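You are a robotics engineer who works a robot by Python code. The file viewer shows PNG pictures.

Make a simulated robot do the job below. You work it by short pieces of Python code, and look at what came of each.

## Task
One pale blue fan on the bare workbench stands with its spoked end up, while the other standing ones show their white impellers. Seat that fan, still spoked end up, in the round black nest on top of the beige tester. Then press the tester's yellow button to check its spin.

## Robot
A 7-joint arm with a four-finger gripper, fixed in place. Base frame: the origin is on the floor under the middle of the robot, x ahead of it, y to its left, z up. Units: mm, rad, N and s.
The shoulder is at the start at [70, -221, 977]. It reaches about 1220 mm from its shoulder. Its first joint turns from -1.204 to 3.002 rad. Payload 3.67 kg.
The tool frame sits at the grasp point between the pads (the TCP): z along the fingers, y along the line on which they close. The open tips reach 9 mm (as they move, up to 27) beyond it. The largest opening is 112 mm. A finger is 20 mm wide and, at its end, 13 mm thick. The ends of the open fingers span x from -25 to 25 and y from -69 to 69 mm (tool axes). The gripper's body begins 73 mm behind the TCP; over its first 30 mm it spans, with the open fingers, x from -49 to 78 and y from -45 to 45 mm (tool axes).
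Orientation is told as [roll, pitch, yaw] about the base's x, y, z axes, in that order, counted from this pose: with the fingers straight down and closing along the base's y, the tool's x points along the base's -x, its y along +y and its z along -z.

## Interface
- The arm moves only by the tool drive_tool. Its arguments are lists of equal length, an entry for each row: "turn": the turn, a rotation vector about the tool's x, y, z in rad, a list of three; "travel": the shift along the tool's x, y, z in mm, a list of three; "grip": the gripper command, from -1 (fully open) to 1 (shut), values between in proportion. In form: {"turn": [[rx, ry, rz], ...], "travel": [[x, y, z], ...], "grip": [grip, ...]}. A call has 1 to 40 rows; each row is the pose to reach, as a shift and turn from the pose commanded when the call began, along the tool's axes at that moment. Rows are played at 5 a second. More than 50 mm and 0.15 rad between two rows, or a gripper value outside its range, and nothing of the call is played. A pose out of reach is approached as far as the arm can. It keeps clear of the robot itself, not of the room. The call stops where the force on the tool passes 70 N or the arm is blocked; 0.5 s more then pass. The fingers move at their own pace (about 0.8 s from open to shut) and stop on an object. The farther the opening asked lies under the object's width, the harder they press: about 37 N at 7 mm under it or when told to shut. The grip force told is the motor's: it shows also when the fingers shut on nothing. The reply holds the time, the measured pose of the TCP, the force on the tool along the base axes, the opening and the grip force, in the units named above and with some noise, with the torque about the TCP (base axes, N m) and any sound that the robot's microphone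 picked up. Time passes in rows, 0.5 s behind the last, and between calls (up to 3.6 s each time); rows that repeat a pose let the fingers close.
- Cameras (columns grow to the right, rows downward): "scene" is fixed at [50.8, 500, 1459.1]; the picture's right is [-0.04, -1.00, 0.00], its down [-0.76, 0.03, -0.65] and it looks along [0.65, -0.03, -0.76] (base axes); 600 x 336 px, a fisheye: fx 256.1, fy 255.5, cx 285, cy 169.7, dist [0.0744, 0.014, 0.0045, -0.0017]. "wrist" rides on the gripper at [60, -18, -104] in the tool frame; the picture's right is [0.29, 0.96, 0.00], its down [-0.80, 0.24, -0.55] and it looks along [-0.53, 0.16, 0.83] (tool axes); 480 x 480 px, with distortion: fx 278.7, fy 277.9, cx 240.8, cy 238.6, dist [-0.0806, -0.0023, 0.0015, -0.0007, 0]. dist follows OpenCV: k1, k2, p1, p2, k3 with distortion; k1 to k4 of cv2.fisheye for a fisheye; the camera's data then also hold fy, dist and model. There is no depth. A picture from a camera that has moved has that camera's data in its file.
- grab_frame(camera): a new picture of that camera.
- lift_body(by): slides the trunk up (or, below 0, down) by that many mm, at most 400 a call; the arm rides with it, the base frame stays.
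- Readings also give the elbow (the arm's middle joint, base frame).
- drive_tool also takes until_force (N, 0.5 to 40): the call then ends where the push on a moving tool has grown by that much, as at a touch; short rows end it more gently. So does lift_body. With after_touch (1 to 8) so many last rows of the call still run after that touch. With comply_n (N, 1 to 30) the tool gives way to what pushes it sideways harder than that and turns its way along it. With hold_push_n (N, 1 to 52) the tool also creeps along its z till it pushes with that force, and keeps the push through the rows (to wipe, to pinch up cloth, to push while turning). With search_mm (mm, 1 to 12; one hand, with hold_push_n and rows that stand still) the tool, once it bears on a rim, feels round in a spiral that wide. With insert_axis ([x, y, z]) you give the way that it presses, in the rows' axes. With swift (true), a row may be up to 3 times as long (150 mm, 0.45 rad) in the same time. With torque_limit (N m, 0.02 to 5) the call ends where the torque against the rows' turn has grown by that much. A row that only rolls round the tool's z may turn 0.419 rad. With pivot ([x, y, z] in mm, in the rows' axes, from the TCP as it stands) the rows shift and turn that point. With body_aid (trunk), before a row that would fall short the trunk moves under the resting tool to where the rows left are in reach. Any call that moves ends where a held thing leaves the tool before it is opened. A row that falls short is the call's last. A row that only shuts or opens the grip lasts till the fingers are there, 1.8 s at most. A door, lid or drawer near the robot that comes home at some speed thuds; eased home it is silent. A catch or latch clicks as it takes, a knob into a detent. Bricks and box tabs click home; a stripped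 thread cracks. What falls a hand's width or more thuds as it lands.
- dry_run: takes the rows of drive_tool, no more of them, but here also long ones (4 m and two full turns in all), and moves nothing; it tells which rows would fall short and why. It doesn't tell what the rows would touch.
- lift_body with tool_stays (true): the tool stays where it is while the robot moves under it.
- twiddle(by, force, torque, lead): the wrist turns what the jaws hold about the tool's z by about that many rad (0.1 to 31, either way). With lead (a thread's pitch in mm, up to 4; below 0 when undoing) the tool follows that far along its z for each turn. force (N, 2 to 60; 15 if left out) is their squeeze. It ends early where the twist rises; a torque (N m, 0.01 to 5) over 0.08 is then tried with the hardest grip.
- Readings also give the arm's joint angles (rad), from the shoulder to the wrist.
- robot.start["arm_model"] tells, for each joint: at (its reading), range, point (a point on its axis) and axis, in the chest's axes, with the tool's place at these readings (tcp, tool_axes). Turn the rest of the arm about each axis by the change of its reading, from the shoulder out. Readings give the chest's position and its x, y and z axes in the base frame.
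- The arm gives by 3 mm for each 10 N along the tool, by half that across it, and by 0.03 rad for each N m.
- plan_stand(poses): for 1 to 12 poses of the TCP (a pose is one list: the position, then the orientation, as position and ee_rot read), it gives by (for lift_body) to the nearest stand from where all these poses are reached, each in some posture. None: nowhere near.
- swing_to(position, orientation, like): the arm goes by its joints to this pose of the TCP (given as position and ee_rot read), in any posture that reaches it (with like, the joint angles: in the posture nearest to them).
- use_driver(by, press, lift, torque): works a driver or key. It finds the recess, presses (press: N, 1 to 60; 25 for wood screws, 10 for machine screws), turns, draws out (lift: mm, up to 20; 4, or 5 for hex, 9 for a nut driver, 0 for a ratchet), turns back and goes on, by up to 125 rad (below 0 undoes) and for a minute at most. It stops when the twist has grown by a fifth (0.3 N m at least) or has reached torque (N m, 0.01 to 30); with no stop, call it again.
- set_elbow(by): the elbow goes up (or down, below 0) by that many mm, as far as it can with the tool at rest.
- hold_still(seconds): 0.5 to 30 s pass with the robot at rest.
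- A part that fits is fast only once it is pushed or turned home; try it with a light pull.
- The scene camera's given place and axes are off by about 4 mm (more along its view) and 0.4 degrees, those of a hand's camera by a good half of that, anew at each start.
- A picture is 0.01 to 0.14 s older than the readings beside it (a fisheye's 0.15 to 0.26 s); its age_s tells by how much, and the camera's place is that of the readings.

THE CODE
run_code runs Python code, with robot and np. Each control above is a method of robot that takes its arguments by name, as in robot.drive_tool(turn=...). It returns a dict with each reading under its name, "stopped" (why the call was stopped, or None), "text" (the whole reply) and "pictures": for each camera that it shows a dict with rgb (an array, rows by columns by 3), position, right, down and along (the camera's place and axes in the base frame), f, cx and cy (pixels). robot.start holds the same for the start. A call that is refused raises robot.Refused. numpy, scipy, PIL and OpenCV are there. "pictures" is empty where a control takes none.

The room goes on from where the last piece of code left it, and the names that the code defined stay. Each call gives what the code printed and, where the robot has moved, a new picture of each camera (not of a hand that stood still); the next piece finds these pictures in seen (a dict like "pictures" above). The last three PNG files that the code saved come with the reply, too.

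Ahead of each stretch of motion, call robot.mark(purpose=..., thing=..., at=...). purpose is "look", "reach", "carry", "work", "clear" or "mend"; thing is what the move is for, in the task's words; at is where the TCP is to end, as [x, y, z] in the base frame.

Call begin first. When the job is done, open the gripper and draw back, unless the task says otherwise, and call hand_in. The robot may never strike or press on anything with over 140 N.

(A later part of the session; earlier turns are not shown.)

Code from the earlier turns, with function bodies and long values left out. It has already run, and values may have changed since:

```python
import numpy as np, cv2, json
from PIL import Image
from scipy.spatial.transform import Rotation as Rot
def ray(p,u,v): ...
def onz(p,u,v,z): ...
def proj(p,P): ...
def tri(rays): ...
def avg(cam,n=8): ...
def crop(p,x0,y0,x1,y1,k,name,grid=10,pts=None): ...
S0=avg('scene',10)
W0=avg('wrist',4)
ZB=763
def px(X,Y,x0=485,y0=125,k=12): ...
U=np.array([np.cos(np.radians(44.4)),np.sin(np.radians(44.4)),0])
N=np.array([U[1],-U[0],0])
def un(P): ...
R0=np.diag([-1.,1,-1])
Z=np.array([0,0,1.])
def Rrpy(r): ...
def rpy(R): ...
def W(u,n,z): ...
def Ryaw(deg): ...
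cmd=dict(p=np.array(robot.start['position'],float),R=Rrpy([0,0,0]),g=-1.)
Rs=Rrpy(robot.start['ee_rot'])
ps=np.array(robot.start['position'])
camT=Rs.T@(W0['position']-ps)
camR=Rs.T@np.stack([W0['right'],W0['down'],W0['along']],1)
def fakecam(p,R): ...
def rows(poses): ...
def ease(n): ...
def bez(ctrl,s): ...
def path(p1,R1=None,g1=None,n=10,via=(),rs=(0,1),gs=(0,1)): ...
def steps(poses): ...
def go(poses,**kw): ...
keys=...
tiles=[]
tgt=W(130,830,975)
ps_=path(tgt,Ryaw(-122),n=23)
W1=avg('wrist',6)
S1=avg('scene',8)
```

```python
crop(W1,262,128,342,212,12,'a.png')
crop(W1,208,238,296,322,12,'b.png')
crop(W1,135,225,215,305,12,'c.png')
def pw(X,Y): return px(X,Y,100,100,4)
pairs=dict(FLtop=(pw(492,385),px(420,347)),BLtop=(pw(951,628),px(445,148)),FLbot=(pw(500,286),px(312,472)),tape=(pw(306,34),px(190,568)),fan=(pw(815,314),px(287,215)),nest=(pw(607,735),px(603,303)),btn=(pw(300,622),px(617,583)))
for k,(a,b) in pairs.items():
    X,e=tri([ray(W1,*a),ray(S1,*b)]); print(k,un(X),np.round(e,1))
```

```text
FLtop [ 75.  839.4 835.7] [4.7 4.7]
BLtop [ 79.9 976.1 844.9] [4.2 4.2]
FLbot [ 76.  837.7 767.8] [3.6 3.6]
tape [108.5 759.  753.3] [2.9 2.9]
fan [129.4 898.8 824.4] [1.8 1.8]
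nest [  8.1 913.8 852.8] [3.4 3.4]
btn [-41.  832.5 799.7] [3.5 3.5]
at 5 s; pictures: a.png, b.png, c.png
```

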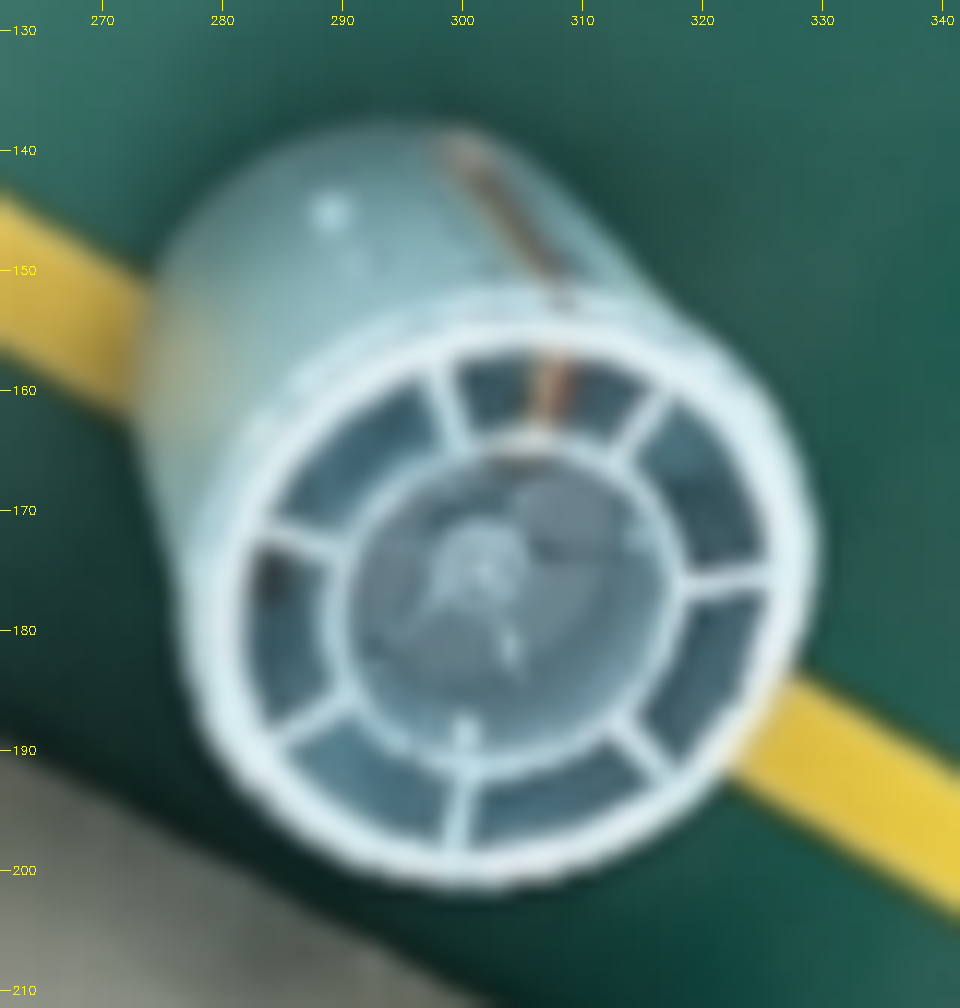

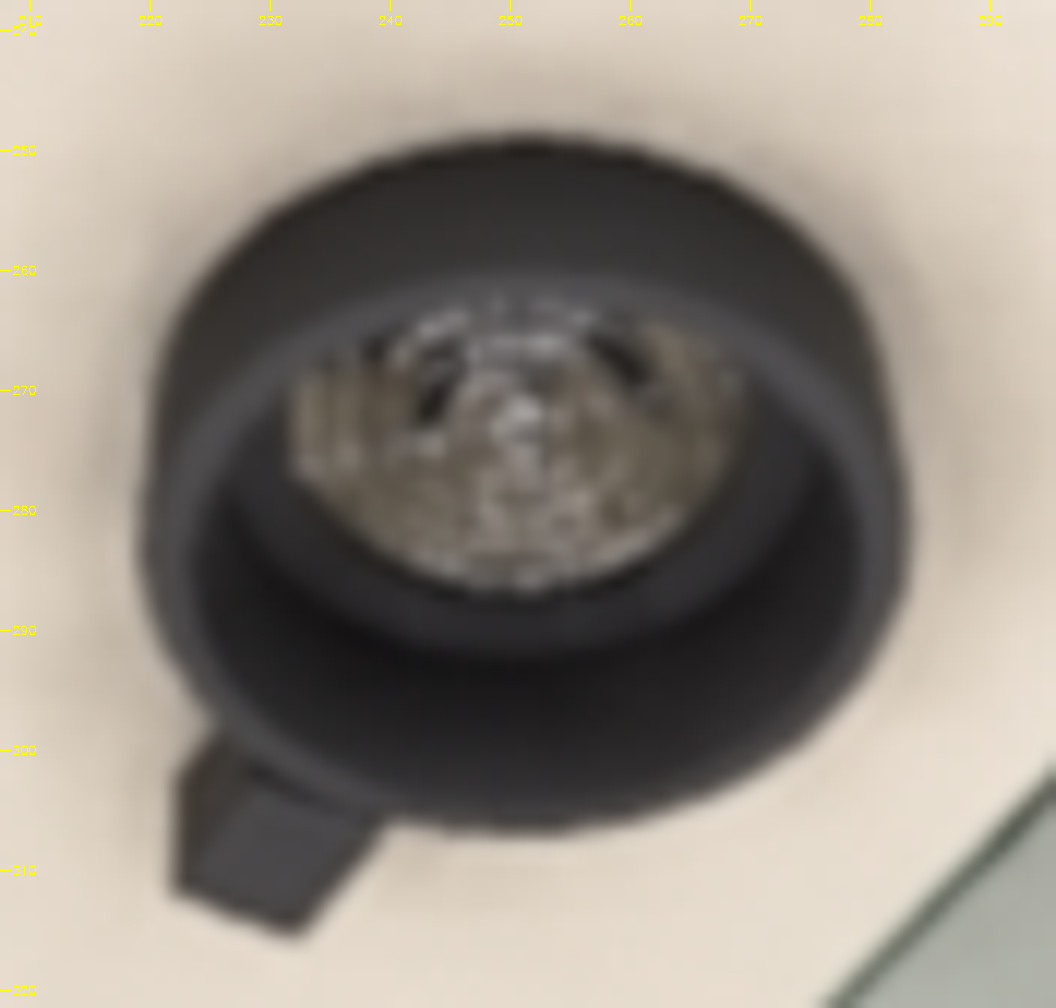

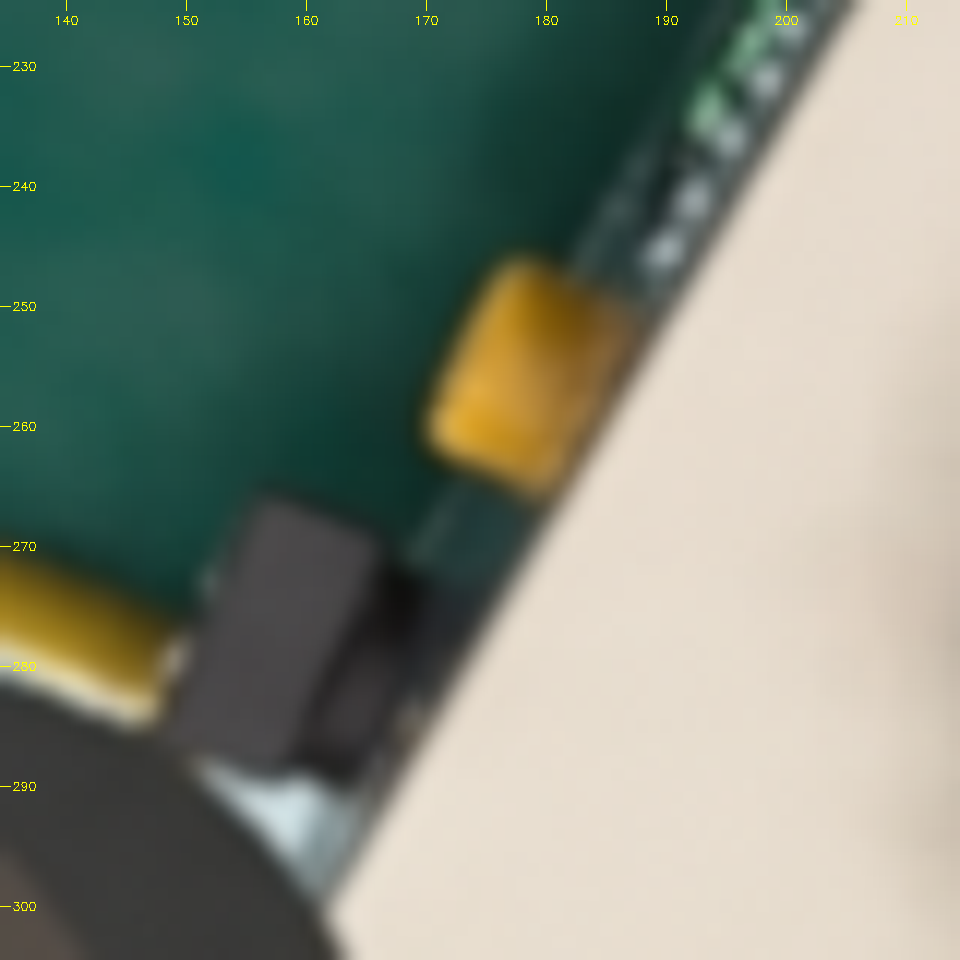

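```python
from scipy.optimize import least_squares, minimize
from scipy.ndimage import map_coordinates, gaussian_filter
def circ(u,n,z,r,angs): 
    a=np.radians(np.array(angs,float)); return W(u,n,z)+r*(np.cos(a)[:,None]*U+np.sin(a)[:,None]*N)
def fitc(p,pts,z):
    P=np.array([un(onz(p,*q,z))[:2] for q in pts])
    f=lambda x: np.linalg.norm(P-x[:2],axis=1)-x[2]
    s=least_squares(f,[*P.mean(0),20]); return s.x.round(1),np.abs(s.fun).max().round(2)
def refine(p,u,n,z,r,angs,mode,wd=2.0):
    g=gaussian_filter(p['rgb'].astype(float).mean(2),.5); out=[]
    for a in angs:
        rr=np.linspace(r-wd,r+wd,41); q=np.array([proj(p,circ(u,n,z,x,[a]))[0] for x in rr])
        v=map_coordinates(g,[q[:,1],q[:,0]],order=3)
        sc={'peak':v,'fall':-np.gradient(v),'rise':np.gradient(v)}[mode]
        out.append(q[np.argmax(sc)])
    return out
fa=lambda X,Y: px(X,Y,262,128,12); ne=lambda X,Y: px(X,Y,208,238,12)
rim=[fa(*q) for q in [(520,335),(690,382),(790,560),(690,790),(460,865),(255,770),(225,600),(330,410)]]
inner=[fa(*q) for q in [(520,440),(625,470),(680,590),(615,725),(465,772),(350,700),(335,555),(455,450)]]
base=[fa(*q) for q in [(133,390),(150,285),(220,190),(310,135),(400,118),(470,130)]]
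ntop=[ne(*q) for q in [(137,545),(165,650),(215,725),(420,832),(540,838),(700,808),(830,715),(913,545),(530,272),(300,345),(780,345)]]
nbot=[ne(*q) for q in [(170,350),(240,240),(370,165),(530,130),(690,168),(820,250),(875,335)]]
nfl=[ne(*q) for q in [(228,490),(300,580),(400,635),(520,658),(650,635),(760,555),(815,460)]]
nin=[ne(*q) for q in [(187,550),(225,670),(330,770),(865,560),(835,450),(755,365),(530,300),(290,385)]]
disc=[ne(*q) for q in [(288,410),(310,490),(400,565),(520,592),(640,555),(720,470),(750,390)]]
for z in (818,824,830): print('rim',z,fitc(W1,rim,z),'inner',fitc(W1,inner,z))
for z in (755,763): print('base',z,fitc(W1,base,z))
for z in (845,850,855,860): print('ntop',z,fitc(W1,ntop,z),'nin',fitc(W1,nin,z))
for z in (825,830,835,840): print('nbot',z,fitc(W1,nbot,z),'floor',fitc(W1,nfl,z),'disc',fitc(W1,disc,z))
for z in (828,833,838):
    print(z,[un(onz(W1,*pw(*q),z)).tolist() for q in [(492,385),(951,628),(250,800),(665,940)]])
print([un(onz(W1,*pw(*q),763)).tolist() for q in [(500,286),(888,487),(306,34),(1055,467)]])
print(W1['position'],un(W1['position']))
```

```text
rim 818 (array([129.5, 902.2,  23.4]), np.float64(0.64)) inner (array([129.7, 901.8,  14.6]), np.float64(0.35))
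rim 824 (array([130.7, 899.8,  22.9]), np.float64(0.67)) inner (array([131. , 899.4,  14.3]), np.float64(0.33))
rim 830 (array([132. , 897.4,  22.3]), np.float64(0.64)) inner (array([132.2, 897. ,  13.9]), np.float64(0.36))
base 755 (array([130.3, 901.1,  24.1]), np.float64(0.13))
base 763 (array([131.7, 898.5,  23.5]), np.float64(0.15))
ntop 845 (array([  3.6, 918.2,  35.8]), np.float64(0.99)) nin (array([  4.1, 918. ,  31.9]), np.float64(0.58))
ntop 850 (array([  7.4, 915.7,  35. ]), np.float64(0.92)) nin (array([  8. , 915.5,  31.2]), np.float64(0.58))
ntop 855 (array([ 11.3, 913.1,  34.3]), np.float64(0.89)) nin (array([ 11.9, 912.9,  30.5]), np.float64(0.53))
ntop 860 (array([ 15.2, 910.6,  33.5]), np.float64(0.91)) nin (array([ 15.7, 910.3,  29.8]), np.float64(0.54))
nbot 825 (array([  4.5, 917.9,  35.9]), np.float64(0.53)) floor (array([  3.4, 918.4,  29.5]), np.float64(0.5)) disc (array([  5.3, 916.7,  22.5]), np.float64(0.89))
nbot 830 (array([  8. , 915.6,  35.2]), np.float64(0.54)) floor (array([  6.9, 916.1,  28.9]), np.float64(0.49)) disc (array([  8.9, 914.3,  22. ]), np.float64(0.92))
nbot 835 (array([ 11.5, 913.2,  34.5]), np.float64(0.51)) floor (array([ 10.6, 913.7,  28.3]), np.float64(0.47)) disc (array([ 12.5, 911.9,  21.6]), np.float64(0.84))
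nbot 840 (array([ 15. , 910.9,  33.8]), np.float64(0.56)) floor (array([ 14.1, 911.3,  27.8]), np.float64(0.47)) disc (array([ 16. , 909.6,  21.1]), np.float64(0.85))
828 [[76.9, 840.6, 828.0], [77.2, 988.0, 828.0], [-87.8, 842.3, 828.0], [-78.8, 993.6, 828.0]]
833 [[79.0, 839.8, 833.0], [79.3, 984.2, 833.0], [-82.4, 841.5, 833.0], [-73.5, 989.7, 833.0]]
838 [[81.2, 838.9, 838.0], [81.5, 980.4, 838.0], [-77.0, 840.6, 838.0], [-68.2, 985.8, 838.0]]
[[78.1, 838.4, 763.0], [83.0, 980.2, 763.0], [113.6, 760.5, 763.0], [117.3, 1023.1, 763.0]]
[ 690.3 -441.6 1078.2] [ 184.2  798.5 1078.2]
at 5 s; pictures: none, as the robot has not moved
```

```python
RG=Ryaw(-135.6)
robot.mark(purpose='reach',thing='pale blue fan with its spoked end up',at=W(131,899,814).round(1).tolist())
ps_=path(W(131,899,872),RG,g1=-0.5,n=9,via=[W(131,895,935)]); print(steps(ps_))
r=go(ps_)
W2=avg('wrist',6); S2=avg('scene',6)
crop(W2,120,90,360,340,4,'a.png',grid=20)
crop(S2,470,90,590,205,8,'b.png')
```

```text
(np.float64(21.053572385655016), 0.04030797796823239)
time_s: 7.4
position: [722.3, -551.4, 872.9]
ee_rot: [-0.003, -0.002, -2.364]
wrist_force: [-0.1, 0.7, 0.1]
moment: [0.02, -0.02, 0.04]
opening: 84.2
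gripper_force: 0.1
joint angles: [2.424, 0.038, -0.641, 1.627, 0.471, -0.949, 1.543]
elbow: [433.4, -264.8, 1347.9]
joints allow a turn about the tool's z of: [1.92, -5.585]
trunk travel left (down, up): [-425.0, 415.0]
chest position: [-1.2, -0.7, 976.7]
chest axes: [[1.0, 0.0, -0.0001], [0.0, 1.0, 0.0004], [0.0001, -0.0004, 1.0]]
cmd [ 722.6 -550.7  872. ] [ 0.     0.    -2.367] UN meas [130.3 899.3 872.9]
at 7 s; pictures: scene, wrist, a.png, b.png
```

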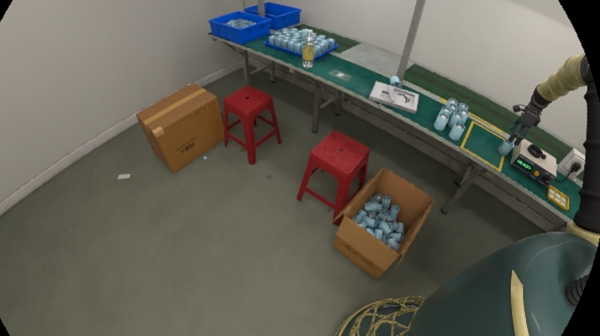

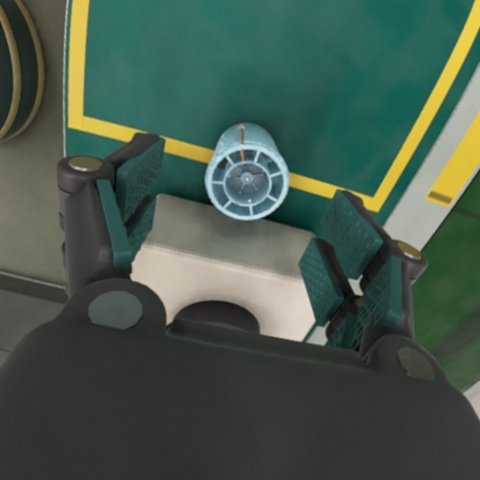

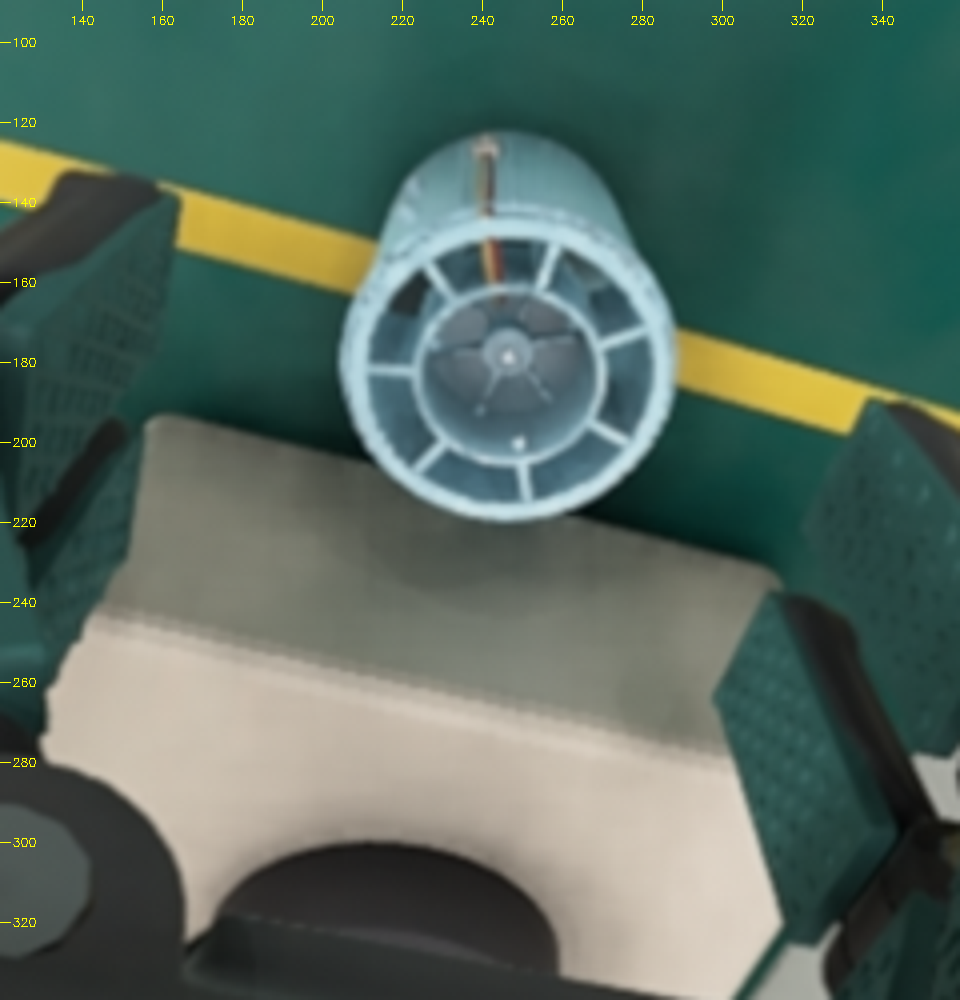

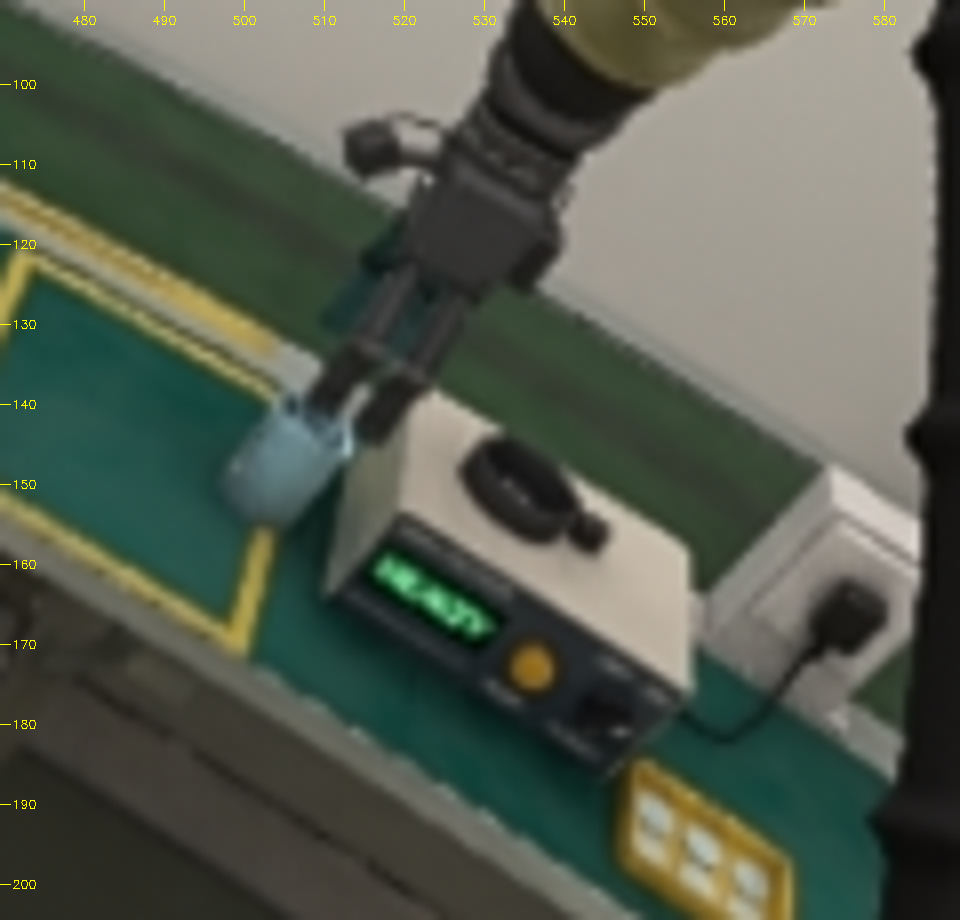

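```python
p2=lambda X,Y: px(X,Y,120,90,4)
A=np.arange(0,360,10)
def fit2(obs,x0):
    def f(x):
        out=[]
        for p,pts in obs:
            for q in pts:
                P=onz(p,*q,x[2]); out.append(np.hypot(P@U-x[0],P@N-x[1])-x[3])
        return np.array(out)
    s=least_squares(f,x0,loss='soft_l1',f_scale=.3); return s.x.round(1),np.sqrt(np.mean(s.fun**2)).round(2)
in2=[p2(*q) for q in [(505,285),(600,345),(597,420),(520,463),(445,442),(415,372),(452,297)]]
x,_=fit2([(W1,inner),(W2,in2)],[131,899,824,14]); print(x,_)
i1=refine(W1,*x,A,'peak',1.5); i2=refine(W2,*x,A,'peak',1.5)
x,_=fit2([(W1,i1),(W2,i2)],x); print('inner ring',x,_)
r1=refine(W1,*x[:3],22.8,A,'peak',1.5); r2=refine(W2,*x[:3],22.8,A,'peak',1.5)
print('rim',fit2([(W1,r1),(W2,r2)],[*x[:3],23]))
o2=refine(W2,*x[:3],24.5,np.arange(90,270,10),'fall',2); print('outer',fitc(W2,o2,x[2]))
b2=[p2(*q) for q in [(400,195),(440,148),(505,130),(570,148),(615,195)]]
print('base',fit2([(W1,base),(W2,b2)],[131,899,760,24]))
for z in (755,760,765): print(z,fitc(W2,b2,z))
# tape corners
for a,b in [(pw(306,34),(68.5,127.5)),(pw(1055,467),(378,211))]:
    X,e=tri([ray(W1,*a),ray(W2,*b)]); print('tape',un(X),np.round(e,1))
nb2=[p2(*q) for q in [(215,915),(250,878),(310,850),(380,842),(450,852),(520,885),(553,930)]]
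print('nest base',fit2([(W1,nbot),(W2,nb2)],[8,915,830,35]))
crop(W2,190,105,305,230,8,'a.png',pts=i2+r2+o2+b2)
```

```text
[128.7 903.5 814.1  14.9] 0.39
inner ring [128.9 903.5 814.5  14.3] 0.44
rim (array([128.7, 903.6, 814.4,  23.7]), np.float64(0.37))
outer (array([129.3, 903.5,  26.1]), np.float64(0.27))
base (array([128.5, 904.3, 744.1,  24.7]), np.float64(0.23))
755 (array([130.6, 903.5,  24.1]), np.float64(0.23))
760 (array([132. , 902.9,  23.5]), np.float64(0.25))
765 (array([133.5, 902.4,  22.9]), np.float64(0.25))
tape [109.6 758.7 747. ] [0.4 0.4]
tape [ 111.8 1042.4  739.7] [2.3 2.3]
nest base (array([  9.6, 914.6, 833.4,  35.2]), np.float64(0.4))
at 7 s; pictures: a.png
```

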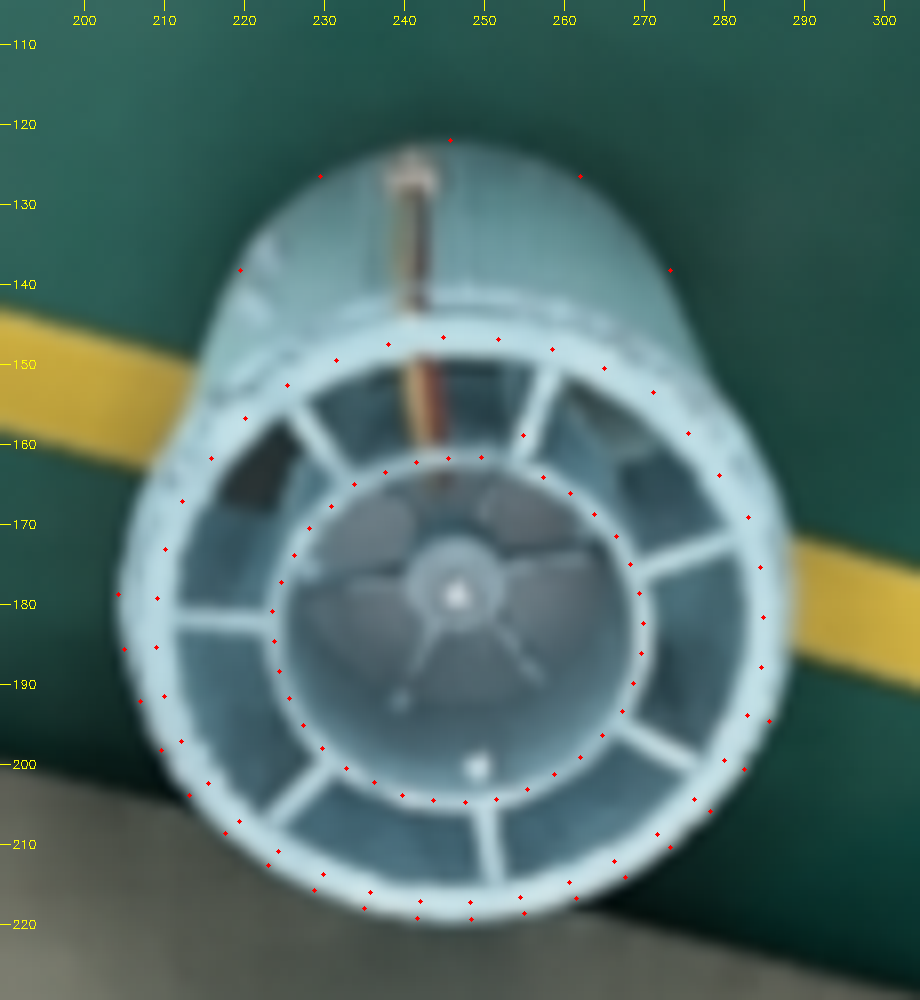

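```python
pm2,Rm2=np.array(r['position']),Rrpy(r['ee_rot'])
for zt in (14,18,22):
    T=[(25,-42.1,zt),(5,-42.1,zt),(-5,-42.1,zt),(-25,-42.1,zt),(25,42.1,zt),(5,42.1,zt),(-5,42.1,zt),(-25,42.1,zt)]
    q=proj(W2,[pm2+Rm2@np.array(t) for t in T]); print(zt,q.round(1).tolist())
    if zt==18: qq=q
crop(W2,100,120,200,260,8,'a.png',pts=qq); crop(W2,280,175,390,310,8,'b.png',pts=qq)
```

```text
14 [[161.0, 138.7], [154.6, 181.7], [151.9, 200.9], [147.2, 235.0], [343.0, 192.1], [324.3, 227.2], [315.8, 243.0], [300.4, 271.4]]
18 [[163.3, 136.4], [156.8, 178.5], [154.1, 197.2], [149.3, 230.8], [340.4, 188.6], [322.4, 223.2], [314.1, 238.7], [299.2, 266.8]]
22 [[165.4, 134.2], [159.0, 175.4], [156.2, 193.8], [151.4, 226.9], [338.0, 185.3], [320.5, 219.3], [312.5, 234.6], [298.0, 262.4]]
at 7 s; pictures: a.png, b.png
```

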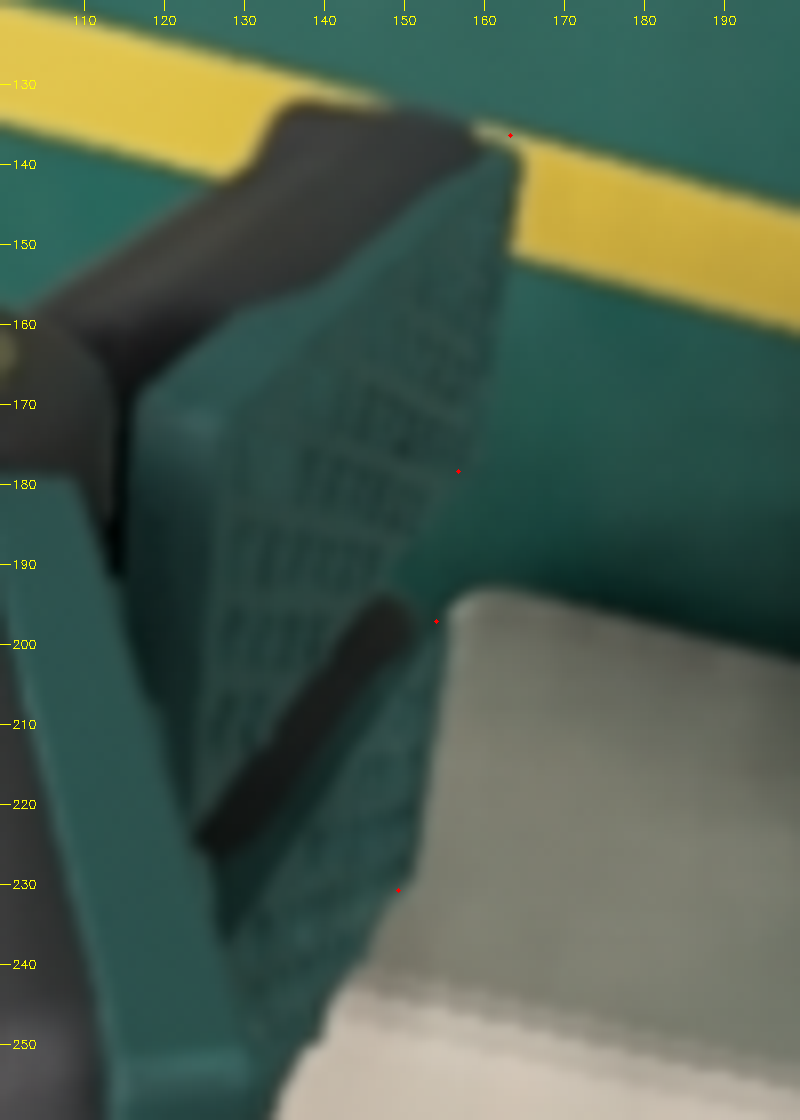

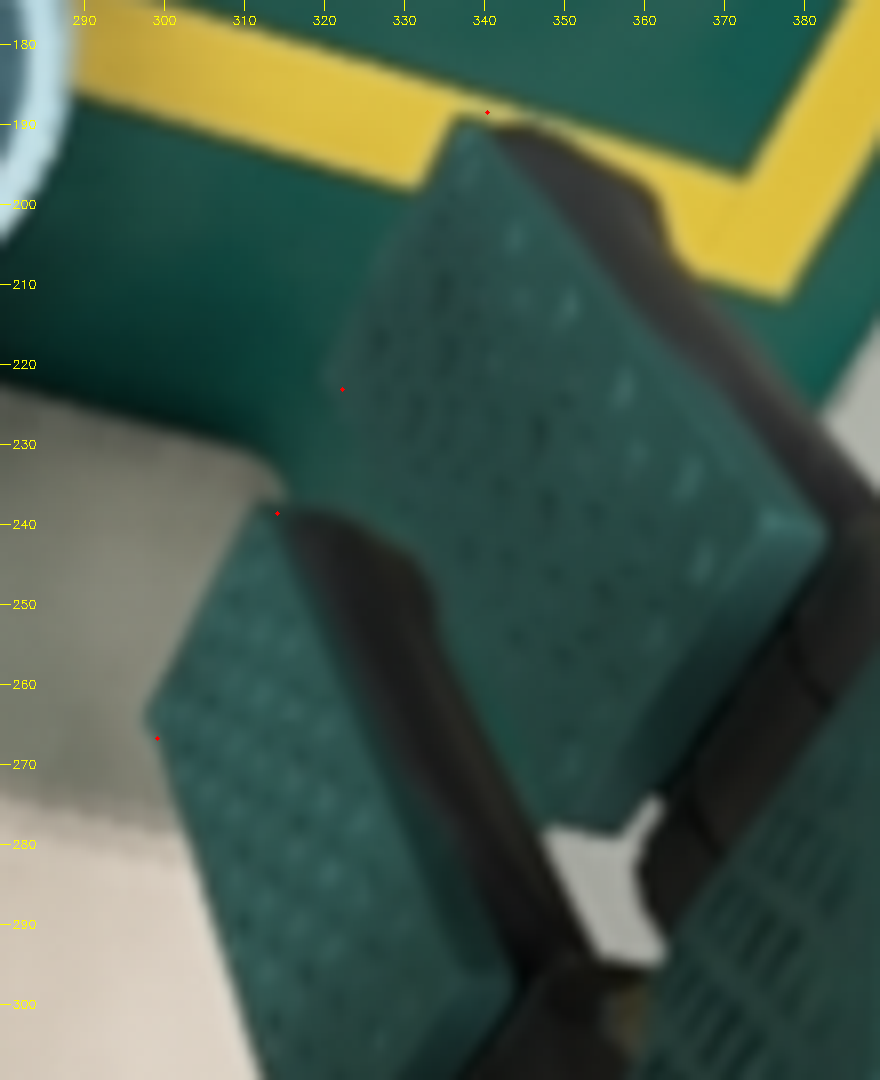

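```python
G=lambda w:1-2*w/112.2
PG=W(129.3,903.5,805)
robot.mark(purpose='reach',thing='pale blue fan with its spoked end up',at=PG.round(1).tolist())
ps_=path(PG,RG,g1=G(68),n=8,via=[W(129.3,903.5,845)])
ps_+=[(PG,RG,G(54)),(PG,RG,G(43))]
r=go(ps_)
W3=avg('wrist',4); S3=avg('scene',6)
crop(W3,100,110,400,360,4,'a.png',grid=20)
crop(S3,470,100,590,205,8,'b.png')
```

```text
time_s: 10.3
position: [724.8, -556.1, 805.8]
ee_rot: [0.001, -0.008, -2.364]
wrist_force: [-1.4, -2.4, 1.5]
mean force: [0.03, -0.28, 0.25]
moment: [-0.04, 0.02, -0.01]
opening: 50.3
gripper_force: 32.7
joint angles: [2.351, 0.075, -0.606, 1.639, 0.497, -0.846, 1.522]
elbow: [459.0, -281.3, 1319.1]
joints allow a turn about the tool's z of: [1.92, -5.585]
trunk travel left (down, up): [-425.0, 415.0]
chest position: [-1.2, -0.9, 976.7]
chest axes: [[1.0, 0.0, -0.0001], [0.0, 1.0, 0.0005], [0.0001, -0.0005, 1.0]]
cmd [ 724.5 -555.1  805. ] [ 0.     0.    -2.367] UN meas [128.8 904.4 805.8]
at 10 s; pictures: scene, wrist, a.png, b.png
```

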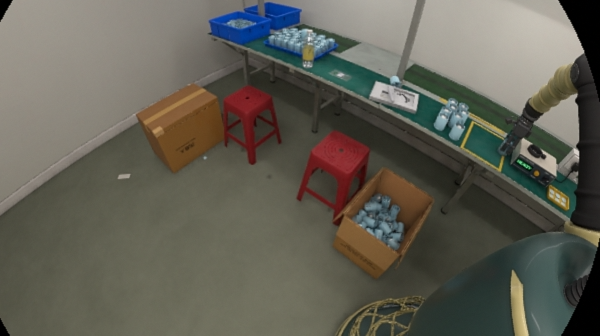

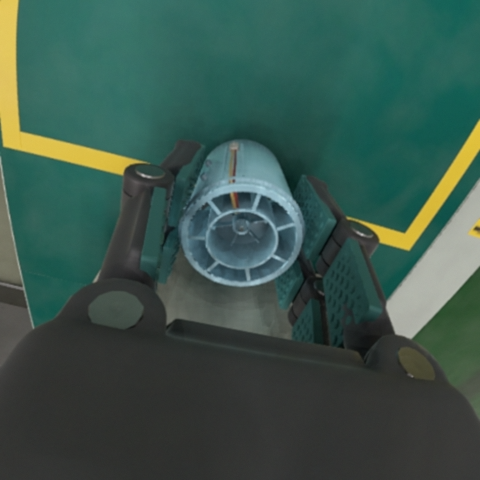

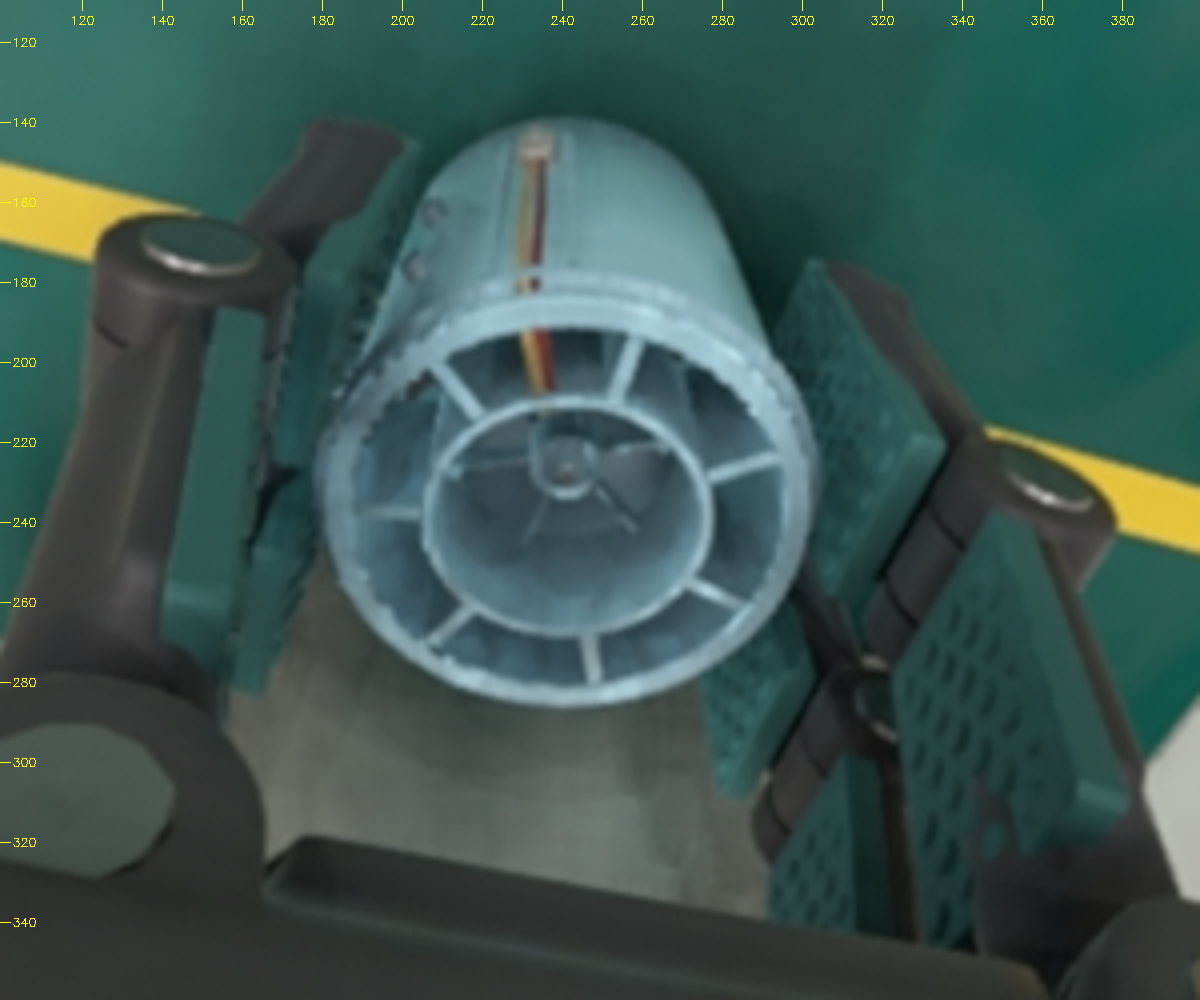

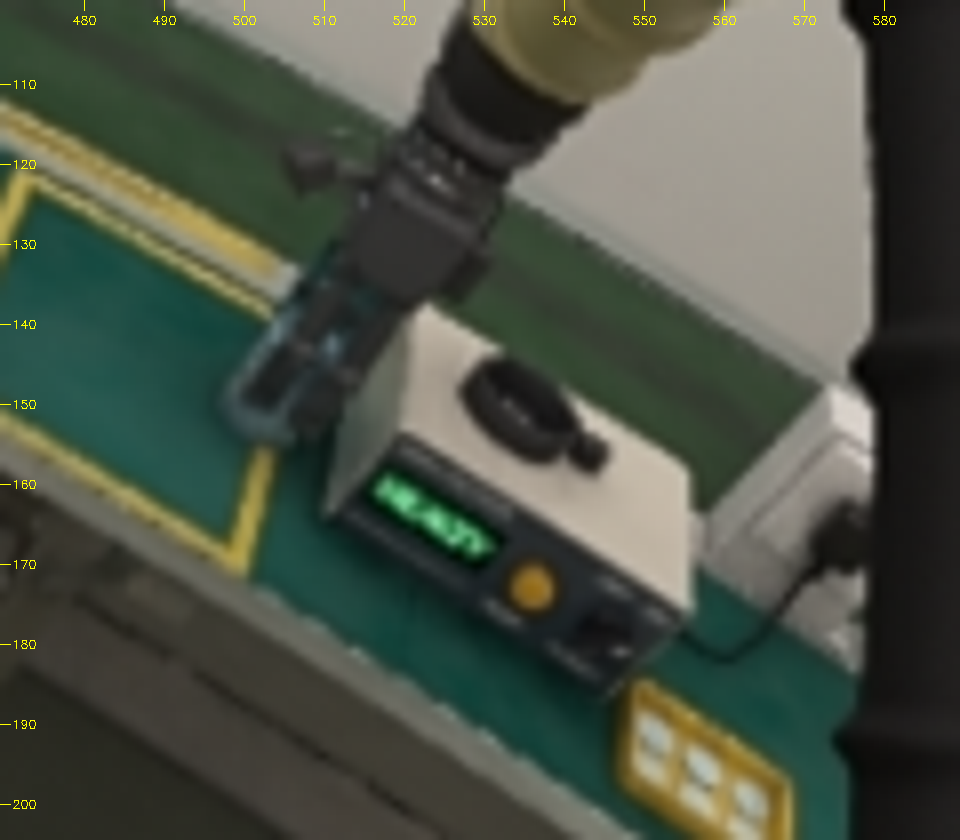

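```python
p3=lambda X,Y: px(X,Y,100,110,4)
pm3,Rm3=np.array(r['position']),Rrpy(r['ee_rot'])
in3=[p3(*q) for q in [(550,400),(612,408),(707,480),(692,585),(588,632),(470,605),(426,515),(480,417)]]
for z in (812,815,818,821): print(z,fitc(W3,in3,z),fitc(W2,i2,z),fitc(W1,i1,z))
b3=[p3(*q) for q in [(425,195),(470,147),(560,117),(640,135),(700,180)]]
for z in (745,750,755): print('b',z,fitc(W3,b3,z))
crop(W3,0,110,60,170,10,'a.png'); crop(W3,380,215,440,275,10,'b.png')
im=np.hstack([np.array(Image.open('a.png')),np.array(Image.open('b.png'))])
crop(W2,50,95,110,155,10,'a.png'); crop(W2,350,175,410,235,10,'b.png')
im2=np.hstack([np.array(Image.open('a.png')),np.array(Image.open('b.png'))])
Image.fromarray(np.vstack([im,im2])).save('a.png')
crop(W1,160,75,220,135,10,'c.png'); crop(W1,335,180,395,240,10,'b.png')
Image.fromarray(np.hstack([np.array(Image.open('c.png')),np.array(Image.open('b.png'))])).save('b.png')
import os; os.remove('c.png')
```

```text
812 (array([129.2, 905.3,  14.9]), np.float64(0.56)) (array([127.7, 904. ,  14.6]), np.float64(2.2)) (array([128.7, 904.1,  14.4]), np.float64(0.76))
815 (array([131.2, 904.7,  14.5]), np.float64(0.54)) (array([128.9, 903.6,  14.4]), np.float64(2.17)) (array([129.3, 903. ,  14.3]), np.float64(0.8))
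818 (array([133.2, 904.1,  14. ]), np.float64(0.52)) (array([130. , 903.2,  14.1]), np.float64(2.08)) (array([130. , 901.8,  14.1]), np.float64(0.74))
821 (array([135.1, 903.5,  13.5]), np.float64(0.49)) (array([131.2, 902.8,  13.8]), np.float64(2.08)) (array([130.6, 900.6,  13.9]), np.float64(0.77))
b 745 (array([128.8, 905.3,  25.3]), np.float64(0.14))
b 750 (array([130.7, 904.7,  24.6]), np.float64(0.2))
b 755 (array([132.6, 904.2,  23.8]), np.float64(0.18))
at 10 s; pictures: a.png, b.png
```

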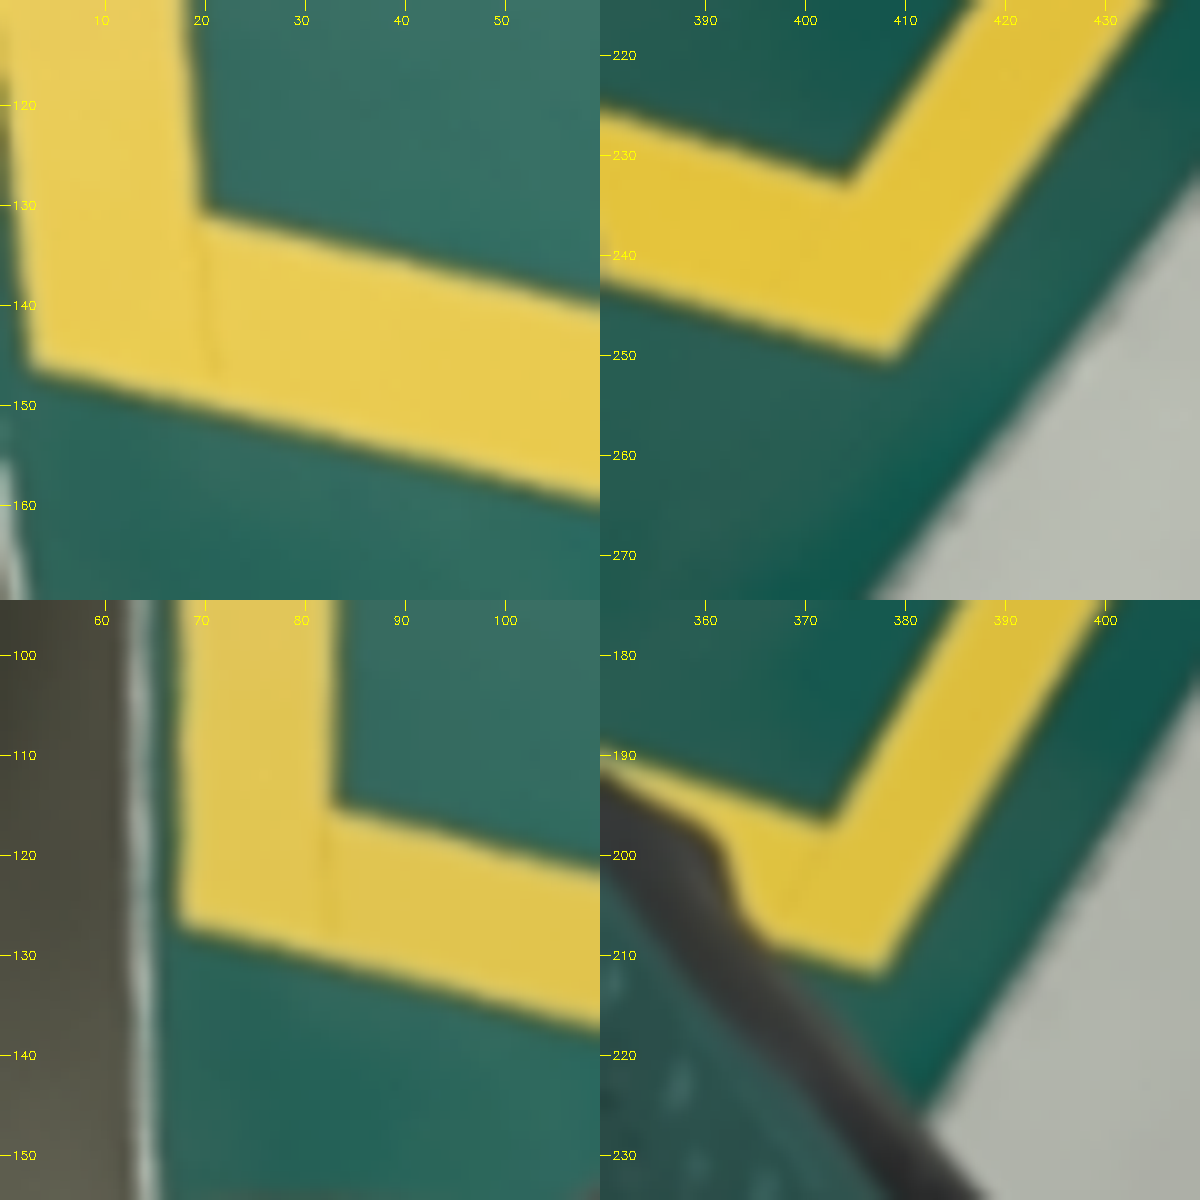

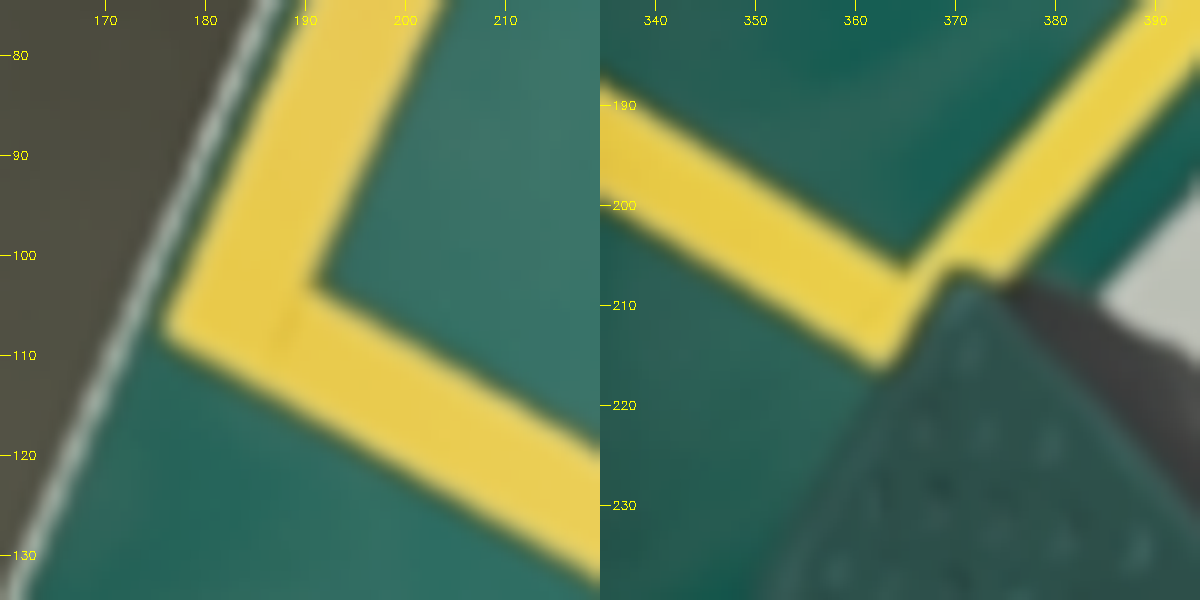

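```python
T1=[(W1,(190.8,103.2)),(W2,(82.8,115.0)),(W3,(19.8,130.7))]
T2=[(W1,(175.4,107.8)),(W2,(67.5,127.0)),(W3,(2.6,146.4))]
T3=[(W1,(365.2,207.3)),(W2,(372.7,197.2)),(W3,(404.4,233.2))]
T4=[(W2,(377.8,212.4)),(W3,(408.8,250.9))]
for T in (T1,T2,T3,T4):
    X,e=tri([ray(p,*q) for p,q in T]); print(un(X),np.round(e,1))
for z in (745,748,751):
    print(z,[np.round([np.linalg.norm(onz(p,*a,z)-onz(p,*b,z))],1) for (p,a),(_,b) in zip(T1,T3)])
PA=W(5,917,925)
ps_=path(PA,RG,n=16,via=[W(129.3,903.5,900),W(129.3,903.5,935),W(70,911,938)])
print(steps(ps_)); print([un(p).tolist() for p,_,_ in ps_])
```

```text
[122.6 770.4 745.9] [0.3 0.7 0.7]
[109.6 757.5 745.3] [0.2 0.8 0.7]
[ 124.3 1030.3  742.4] [0.4 1.  0.6]
[ 109.7 1047.1  738.3] [0.6 0.6]
745 [array([257.8]), array([259.2]), array([257.9])]
748 [array([255.5]), array([255.9]), array([253.2])]
751 [array([253.2]), array([252.5]), array([248.4])]
(np.float64(19.433910452269163), 0.0)
[[129.3, 903.5, 808.9], [129.3, 903.5, 819.8], [129.1, 903.5, 835.8], [128.5, 903.6, 854.6], [126.8, 903.8, 874.0], [123.1, 904.3, 891.9], [116.6, 905.0, 906.9], [106.7, 906.2, 918.2], [93.4, 907.8, 925.8], [77.5, 909.6, 929.8], [60.1, 911.5, 931.1], [42.9, 913.3, 930.4], [27.5, 914.8, 928.8], [15.5, 916.0, 926.9], [7.7, 916.7, 925.5], [5.0, 917.0, 925.0]]
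at 10 s; pictures: none, as the robot has not moved
```

```python
PA=W(4,918,924)
robot.mark(purpose='carry',thing='pale blue fan to the round black nest',at=W(4,918,886).round(1).tolist())
ps_=path(PA,RG,n=15,via=[W(129.3,903.5,900),W(129.3,903.5,935),W(70,911,938)])
r=go(ps_)
pm4,Rm4=np.array(r['position']),Rrpy(r['ee_rot'])
W4=avg('wrist',6); S4=avg('scene',8)
crop(W4,120,60,360,330,4,'a.png',grid=20)
crop(S4,490,100,590,195,10,'b.png')
```

```text
time_s: 13.8
position: [644.9, -652.9, 923.5]
ee_rot: [0.001, -0.006, -2.364]
wrist_force: [0.4, 0.4, 0.3]
moment: [0.01, 0.01, 0.0]
opening: 50.3
gripper_force: 32.1
joint angles: [2.527, 0.143, -0.768, 1.634, 0.382, -0.993, 1.426]
elbow: [385.3, -319.7, 1379.9]
joints allow a turn about the tool's z of: [2.094, -5.411]
trunk travel left (down, up): [-425.0, 415.0]
chest position: [-1.1, -0.9, 976.7]
chest axes: [[1.0, 0.0, -0.0002], [0.0, 1.0, 0.0005], [0.0002, -0.0005, 1.0]]
cmd [ 645.1 -653.1  924. ] [ 0.     0.    -2.367] UN meas [  4.  917.7 923.5]
at 14 s; pictures: scene, wrist, a.png, b.png
```

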